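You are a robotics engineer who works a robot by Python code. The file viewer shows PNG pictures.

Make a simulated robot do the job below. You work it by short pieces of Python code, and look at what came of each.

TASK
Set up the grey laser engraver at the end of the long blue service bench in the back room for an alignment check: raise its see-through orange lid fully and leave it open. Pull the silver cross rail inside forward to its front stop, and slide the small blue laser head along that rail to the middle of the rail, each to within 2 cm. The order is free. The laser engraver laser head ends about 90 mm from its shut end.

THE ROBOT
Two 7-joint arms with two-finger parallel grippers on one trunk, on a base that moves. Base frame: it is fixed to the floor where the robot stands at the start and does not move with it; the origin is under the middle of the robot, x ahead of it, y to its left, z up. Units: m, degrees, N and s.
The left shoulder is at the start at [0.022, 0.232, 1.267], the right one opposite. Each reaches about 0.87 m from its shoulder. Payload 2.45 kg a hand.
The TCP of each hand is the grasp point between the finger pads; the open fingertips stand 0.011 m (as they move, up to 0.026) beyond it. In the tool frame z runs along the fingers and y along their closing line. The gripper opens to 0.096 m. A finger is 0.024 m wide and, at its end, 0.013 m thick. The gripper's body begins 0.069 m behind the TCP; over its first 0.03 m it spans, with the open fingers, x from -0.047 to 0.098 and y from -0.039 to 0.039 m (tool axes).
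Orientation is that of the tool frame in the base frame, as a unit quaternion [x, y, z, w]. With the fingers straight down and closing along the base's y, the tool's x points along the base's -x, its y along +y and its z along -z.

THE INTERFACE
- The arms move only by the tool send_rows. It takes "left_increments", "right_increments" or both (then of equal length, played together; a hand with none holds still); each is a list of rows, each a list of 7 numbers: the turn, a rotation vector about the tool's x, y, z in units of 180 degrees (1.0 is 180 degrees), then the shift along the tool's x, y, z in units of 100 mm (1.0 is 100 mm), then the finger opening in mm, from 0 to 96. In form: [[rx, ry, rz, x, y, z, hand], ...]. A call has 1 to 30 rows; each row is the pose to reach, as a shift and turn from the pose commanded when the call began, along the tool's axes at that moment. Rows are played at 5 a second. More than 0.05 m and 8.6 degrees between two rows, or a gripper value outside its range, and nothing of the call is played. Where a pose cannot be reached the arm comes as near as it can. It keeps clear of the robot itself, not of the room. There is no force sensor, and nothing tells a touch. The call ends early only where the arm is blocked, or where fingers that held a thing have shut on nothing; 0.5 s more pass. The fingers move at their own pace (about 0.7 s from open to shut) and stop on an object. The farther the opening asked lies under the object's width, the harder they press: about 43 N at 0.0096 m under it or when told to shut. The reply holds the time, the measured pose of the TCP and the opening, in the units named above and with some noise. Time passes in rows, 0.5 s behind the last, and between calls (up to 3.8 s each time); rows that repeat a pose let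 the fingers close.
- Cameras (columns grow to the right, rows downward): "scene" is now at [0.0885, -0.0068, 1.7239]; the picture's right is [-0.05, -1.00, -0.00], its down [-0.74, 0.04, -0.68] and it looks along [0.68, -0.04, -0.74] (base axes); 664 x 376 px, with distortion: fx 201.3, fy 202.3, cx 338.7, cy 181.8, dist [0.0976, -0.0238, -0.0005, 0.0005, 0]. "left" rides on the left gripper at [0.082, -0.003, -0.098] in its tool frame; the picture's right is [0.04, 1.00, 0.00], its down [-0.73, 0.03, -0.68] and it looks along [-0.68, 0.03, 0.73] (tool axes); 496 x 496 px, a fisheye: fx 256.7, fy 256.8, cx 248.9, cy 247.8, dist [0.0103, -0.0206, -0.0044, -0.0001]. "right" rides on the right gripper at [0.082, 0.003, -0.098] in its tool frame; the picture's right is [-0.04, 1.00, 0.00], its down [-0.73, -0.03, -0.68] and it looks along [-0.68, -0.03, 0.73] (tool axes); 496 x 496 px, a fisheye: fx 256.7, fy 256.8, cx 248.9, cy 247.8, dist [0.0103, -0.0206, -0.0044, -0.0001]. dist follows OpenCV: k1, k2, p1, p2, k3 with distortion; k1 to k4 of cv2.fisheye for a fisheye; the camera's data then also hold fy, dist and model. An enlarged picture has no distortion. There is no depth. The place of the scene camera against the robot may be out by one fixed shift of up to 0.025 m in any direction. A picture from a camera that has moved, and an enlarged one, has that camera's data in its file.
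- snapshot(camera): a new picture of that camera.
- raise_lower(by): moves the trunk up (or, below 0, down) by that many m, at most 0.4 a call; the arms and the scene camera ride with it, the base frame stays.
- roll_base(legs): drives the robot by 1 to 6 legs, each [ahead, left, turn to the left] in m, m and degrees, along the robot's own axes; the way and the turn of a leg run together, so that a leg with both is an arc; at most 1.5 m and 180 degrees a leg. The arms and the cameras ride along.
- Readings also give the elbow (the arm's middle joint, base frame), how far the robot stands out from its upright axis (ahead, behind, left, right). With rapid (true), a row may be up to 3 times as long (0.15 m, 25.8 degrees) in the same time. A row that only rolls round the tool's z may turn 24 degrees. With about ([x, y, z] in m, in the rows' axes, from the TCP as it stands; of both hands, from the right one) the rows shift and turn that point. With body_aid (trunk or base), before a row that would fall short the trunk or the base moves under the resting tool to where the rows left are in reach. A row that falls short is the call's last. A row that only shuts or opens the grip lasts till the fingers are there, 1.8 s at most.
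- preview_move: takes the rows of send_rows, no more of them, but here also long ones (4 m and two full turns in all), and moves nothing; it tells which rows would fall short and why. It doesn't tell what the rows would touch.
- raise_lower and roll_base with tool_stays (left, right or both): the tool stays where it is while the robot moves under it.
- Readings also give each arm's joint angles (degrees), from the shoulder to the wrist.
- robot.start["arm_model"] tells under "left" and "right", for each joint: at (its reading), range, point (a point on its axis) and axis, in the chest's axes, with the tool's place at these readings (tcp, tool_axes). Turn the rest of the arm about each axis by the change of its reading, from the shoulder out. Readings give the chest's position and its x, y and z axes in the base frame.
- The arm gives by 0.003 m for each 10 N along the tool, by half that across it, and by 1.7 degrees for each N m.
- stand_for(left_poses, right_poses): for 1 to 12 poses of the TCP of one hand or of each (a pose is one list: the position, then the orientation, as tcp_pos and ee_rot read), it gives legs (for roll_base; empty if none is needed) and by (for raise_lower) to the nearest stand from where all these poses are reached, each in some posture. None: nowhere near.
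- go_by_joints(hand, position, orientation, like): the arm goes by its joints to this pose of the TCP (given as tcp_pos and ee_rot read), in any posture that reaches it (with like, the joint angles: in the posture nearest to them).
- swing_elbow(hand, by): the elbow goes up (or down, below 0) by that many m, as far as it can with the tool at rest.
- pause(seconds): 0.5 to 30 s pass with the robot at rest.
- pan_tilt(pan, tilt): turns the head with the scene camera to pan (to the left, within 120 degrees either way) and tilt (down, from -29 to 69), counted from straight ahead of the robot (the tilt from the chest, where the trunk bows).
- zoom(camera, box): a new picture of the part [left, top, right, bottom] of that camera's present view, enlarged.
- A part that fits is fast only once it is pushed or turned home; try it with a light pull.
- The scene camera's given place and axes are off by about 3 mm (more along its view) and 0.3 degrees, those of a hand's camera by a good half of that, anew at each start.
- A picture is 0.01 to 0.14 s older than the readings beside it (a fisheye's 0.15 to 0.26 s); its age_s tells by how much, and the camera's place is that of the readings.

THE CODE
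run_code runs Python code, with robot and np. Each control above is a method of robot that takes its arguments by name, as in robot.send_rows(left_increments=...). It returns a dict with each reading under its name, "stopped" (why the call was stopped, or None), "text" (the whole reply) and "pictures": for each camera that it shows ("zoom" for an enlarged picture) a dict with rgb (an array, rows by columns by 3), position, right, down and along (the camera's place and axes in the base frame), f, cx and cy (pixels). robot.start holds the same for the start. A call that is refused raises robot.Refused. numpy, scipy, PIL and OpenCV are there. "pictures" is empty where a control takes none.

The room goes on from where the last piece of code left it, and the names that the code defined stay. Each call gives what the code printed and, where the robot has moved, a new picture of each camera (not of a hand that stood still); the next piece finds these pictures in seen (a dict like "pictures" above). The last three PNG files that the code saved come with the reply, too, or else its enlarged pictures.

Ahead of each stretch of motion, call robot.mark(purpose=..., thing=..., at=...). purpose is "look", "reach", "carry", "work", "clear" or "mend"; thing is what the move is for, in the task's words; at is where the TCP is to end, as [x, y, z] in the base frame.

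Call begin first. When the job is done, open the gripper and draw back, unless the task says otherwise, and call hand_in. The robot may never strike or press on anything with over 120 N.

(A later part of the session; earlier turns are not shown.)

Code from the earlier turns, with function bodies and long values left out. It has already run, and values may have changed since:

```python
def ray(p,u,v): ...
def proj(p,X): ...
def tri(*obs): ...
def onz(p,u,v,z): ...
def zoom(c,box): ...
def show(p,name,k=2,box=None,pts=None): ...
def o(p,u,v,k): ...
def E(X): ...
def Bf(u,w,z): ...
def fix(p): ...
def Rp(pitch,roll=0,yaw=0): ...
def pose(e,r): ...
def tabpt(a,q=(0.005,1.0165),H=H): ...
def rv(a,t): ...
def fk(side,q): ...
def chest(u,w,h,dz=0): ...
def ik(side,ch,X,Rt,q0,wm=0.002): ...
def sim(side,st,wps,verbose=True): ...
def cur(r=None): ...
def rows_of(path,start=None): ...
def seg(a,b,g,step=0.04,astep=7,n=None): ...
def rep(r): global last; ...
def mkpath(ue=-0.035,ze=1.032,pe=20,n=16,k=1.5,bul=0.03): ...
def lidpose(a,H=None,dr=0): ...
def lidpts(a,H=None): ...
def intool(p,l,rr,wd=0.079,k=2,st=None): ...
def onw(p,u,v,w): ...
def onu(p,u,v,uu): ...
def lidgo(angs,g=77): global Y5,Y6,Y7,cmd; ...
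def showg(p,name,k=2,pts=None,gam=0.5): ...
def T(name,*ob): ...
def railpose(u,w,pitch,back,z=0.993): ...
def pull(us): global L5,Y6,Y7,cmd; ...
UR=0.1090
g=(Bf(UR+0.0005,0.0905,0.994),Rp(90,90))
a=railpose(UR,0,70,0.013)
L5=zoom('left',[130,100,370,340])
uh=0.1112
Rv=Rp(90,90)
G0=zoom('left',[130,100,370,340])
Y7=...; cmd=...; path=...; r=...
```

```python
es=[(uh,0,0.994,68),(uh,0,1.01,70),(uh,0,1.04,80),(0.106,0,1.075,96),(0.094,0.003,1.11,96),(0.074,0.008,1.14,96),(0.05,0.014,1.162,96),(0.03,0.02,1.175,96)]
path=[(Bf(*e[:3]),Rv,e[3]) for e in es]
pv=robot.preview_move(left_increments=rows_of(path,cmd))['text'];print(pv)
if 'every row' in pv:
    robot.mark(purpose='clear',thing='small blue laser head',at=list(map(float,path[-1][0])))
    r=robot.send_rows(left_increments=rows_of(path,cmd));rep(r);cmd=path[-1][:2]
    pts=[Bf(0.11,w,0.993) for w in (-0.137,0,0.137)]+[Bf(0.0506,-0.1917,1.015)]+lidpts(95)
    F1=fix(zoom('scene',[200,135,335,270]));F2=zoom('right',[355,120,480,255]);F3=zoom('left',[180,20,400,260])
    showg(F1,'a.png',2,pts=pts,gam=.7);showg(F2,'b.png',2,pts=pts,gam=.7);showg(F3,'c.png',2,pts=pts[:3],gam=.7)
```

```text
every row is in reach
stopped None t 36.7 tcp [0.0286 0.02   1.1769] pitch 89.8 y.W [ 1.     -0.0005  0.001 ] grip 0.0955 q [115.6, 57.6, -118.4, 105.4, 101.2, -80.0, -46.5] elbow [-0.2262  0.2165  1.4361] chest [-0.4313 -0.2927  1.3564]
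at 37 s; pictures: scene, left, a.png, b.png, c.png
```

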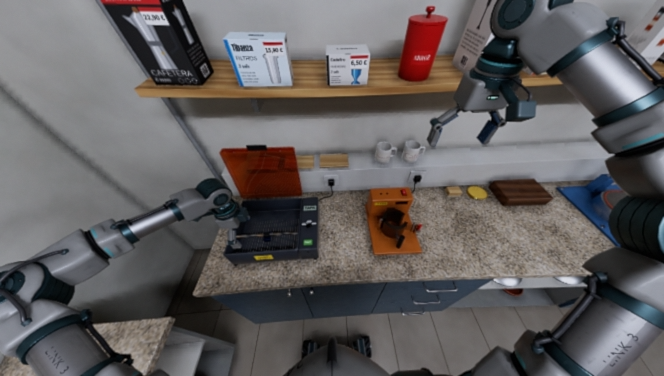

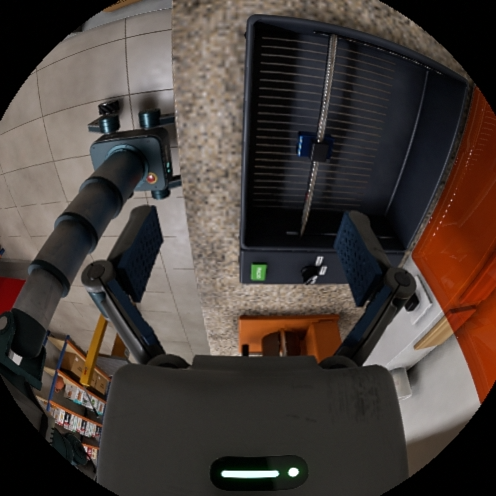

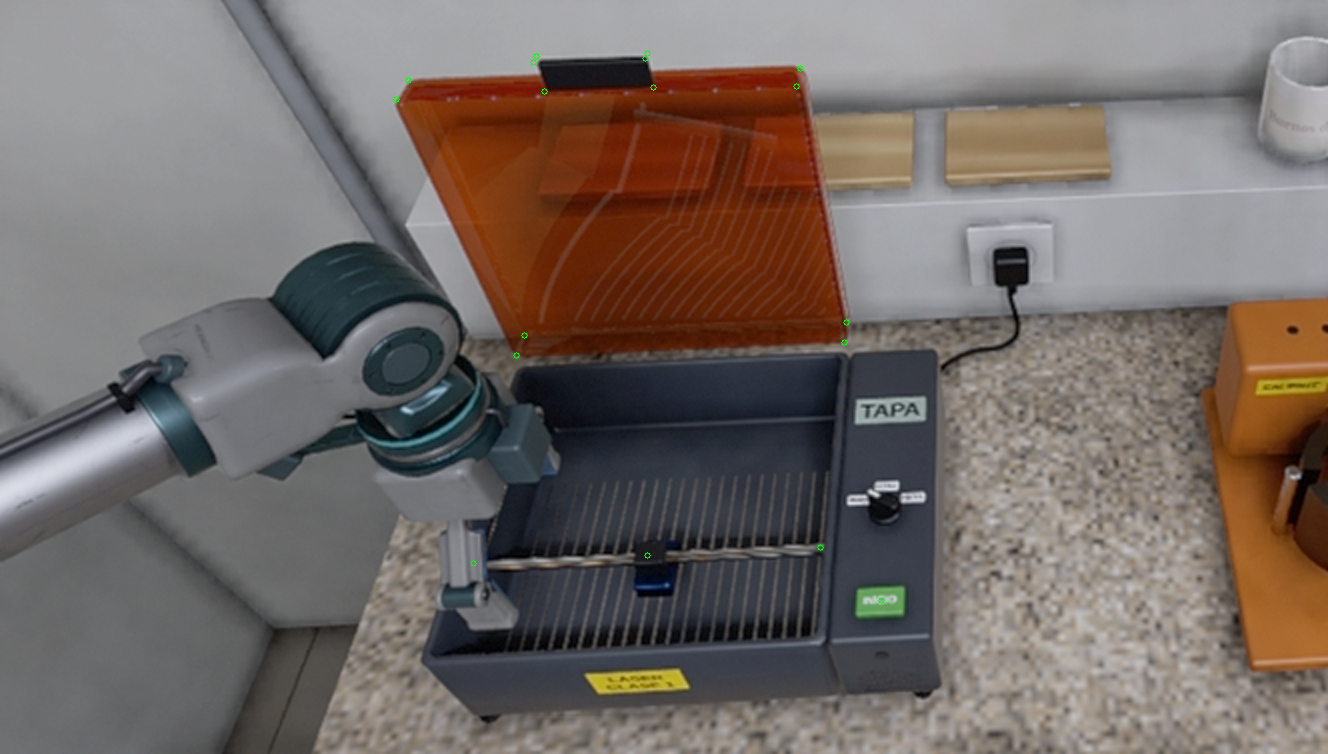

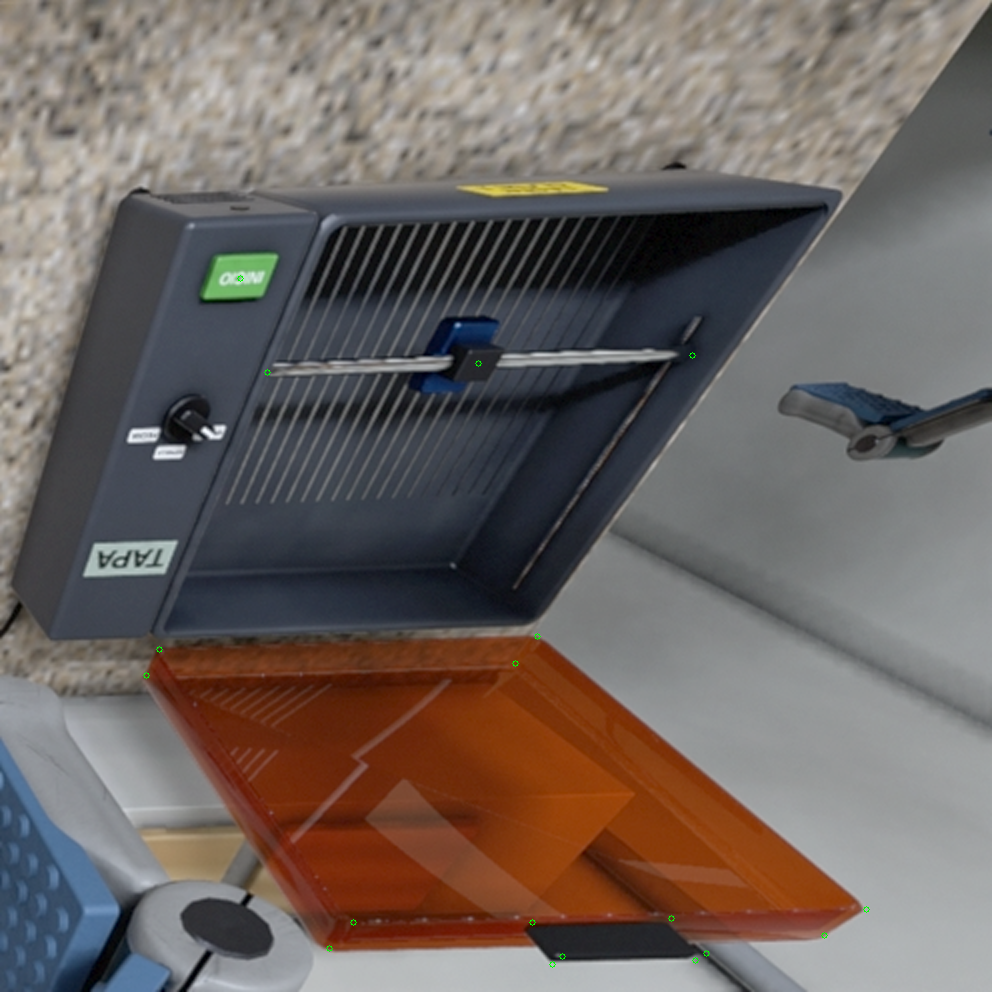

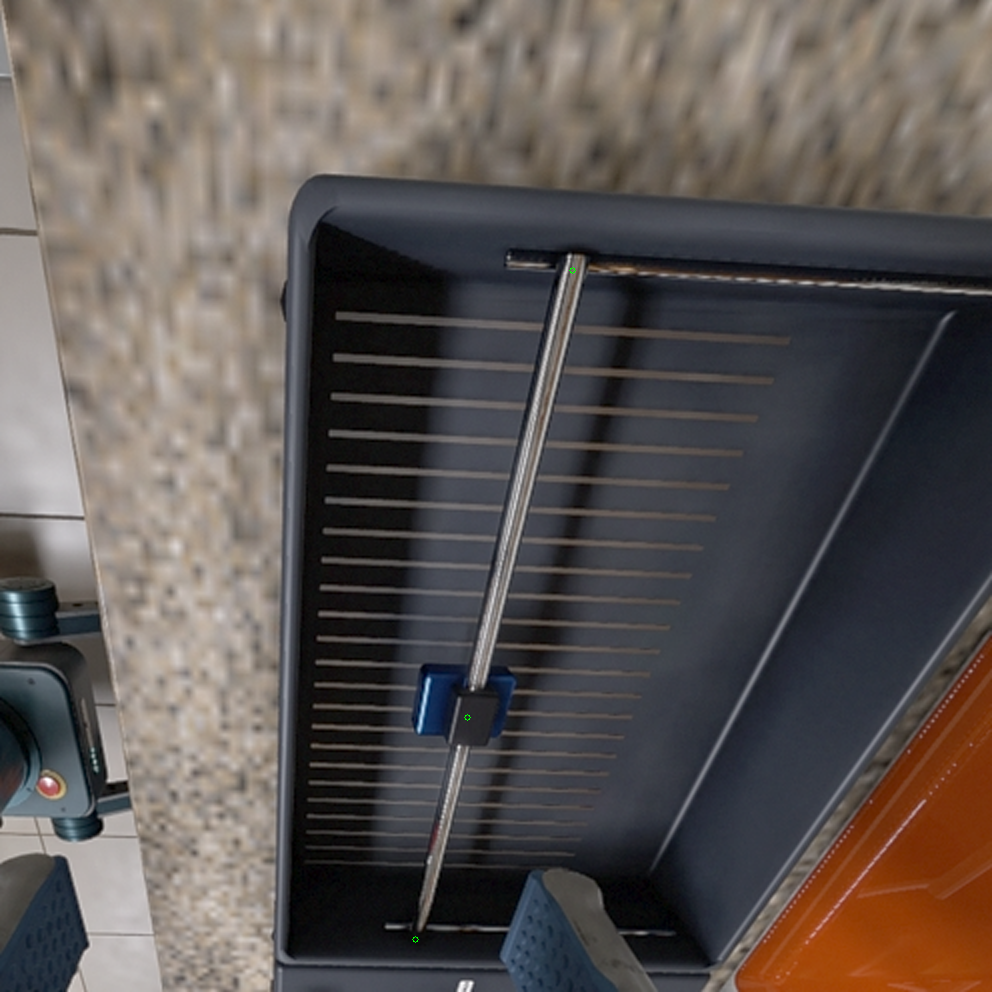

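Request:
hand_in()

```text
Handed in.
```

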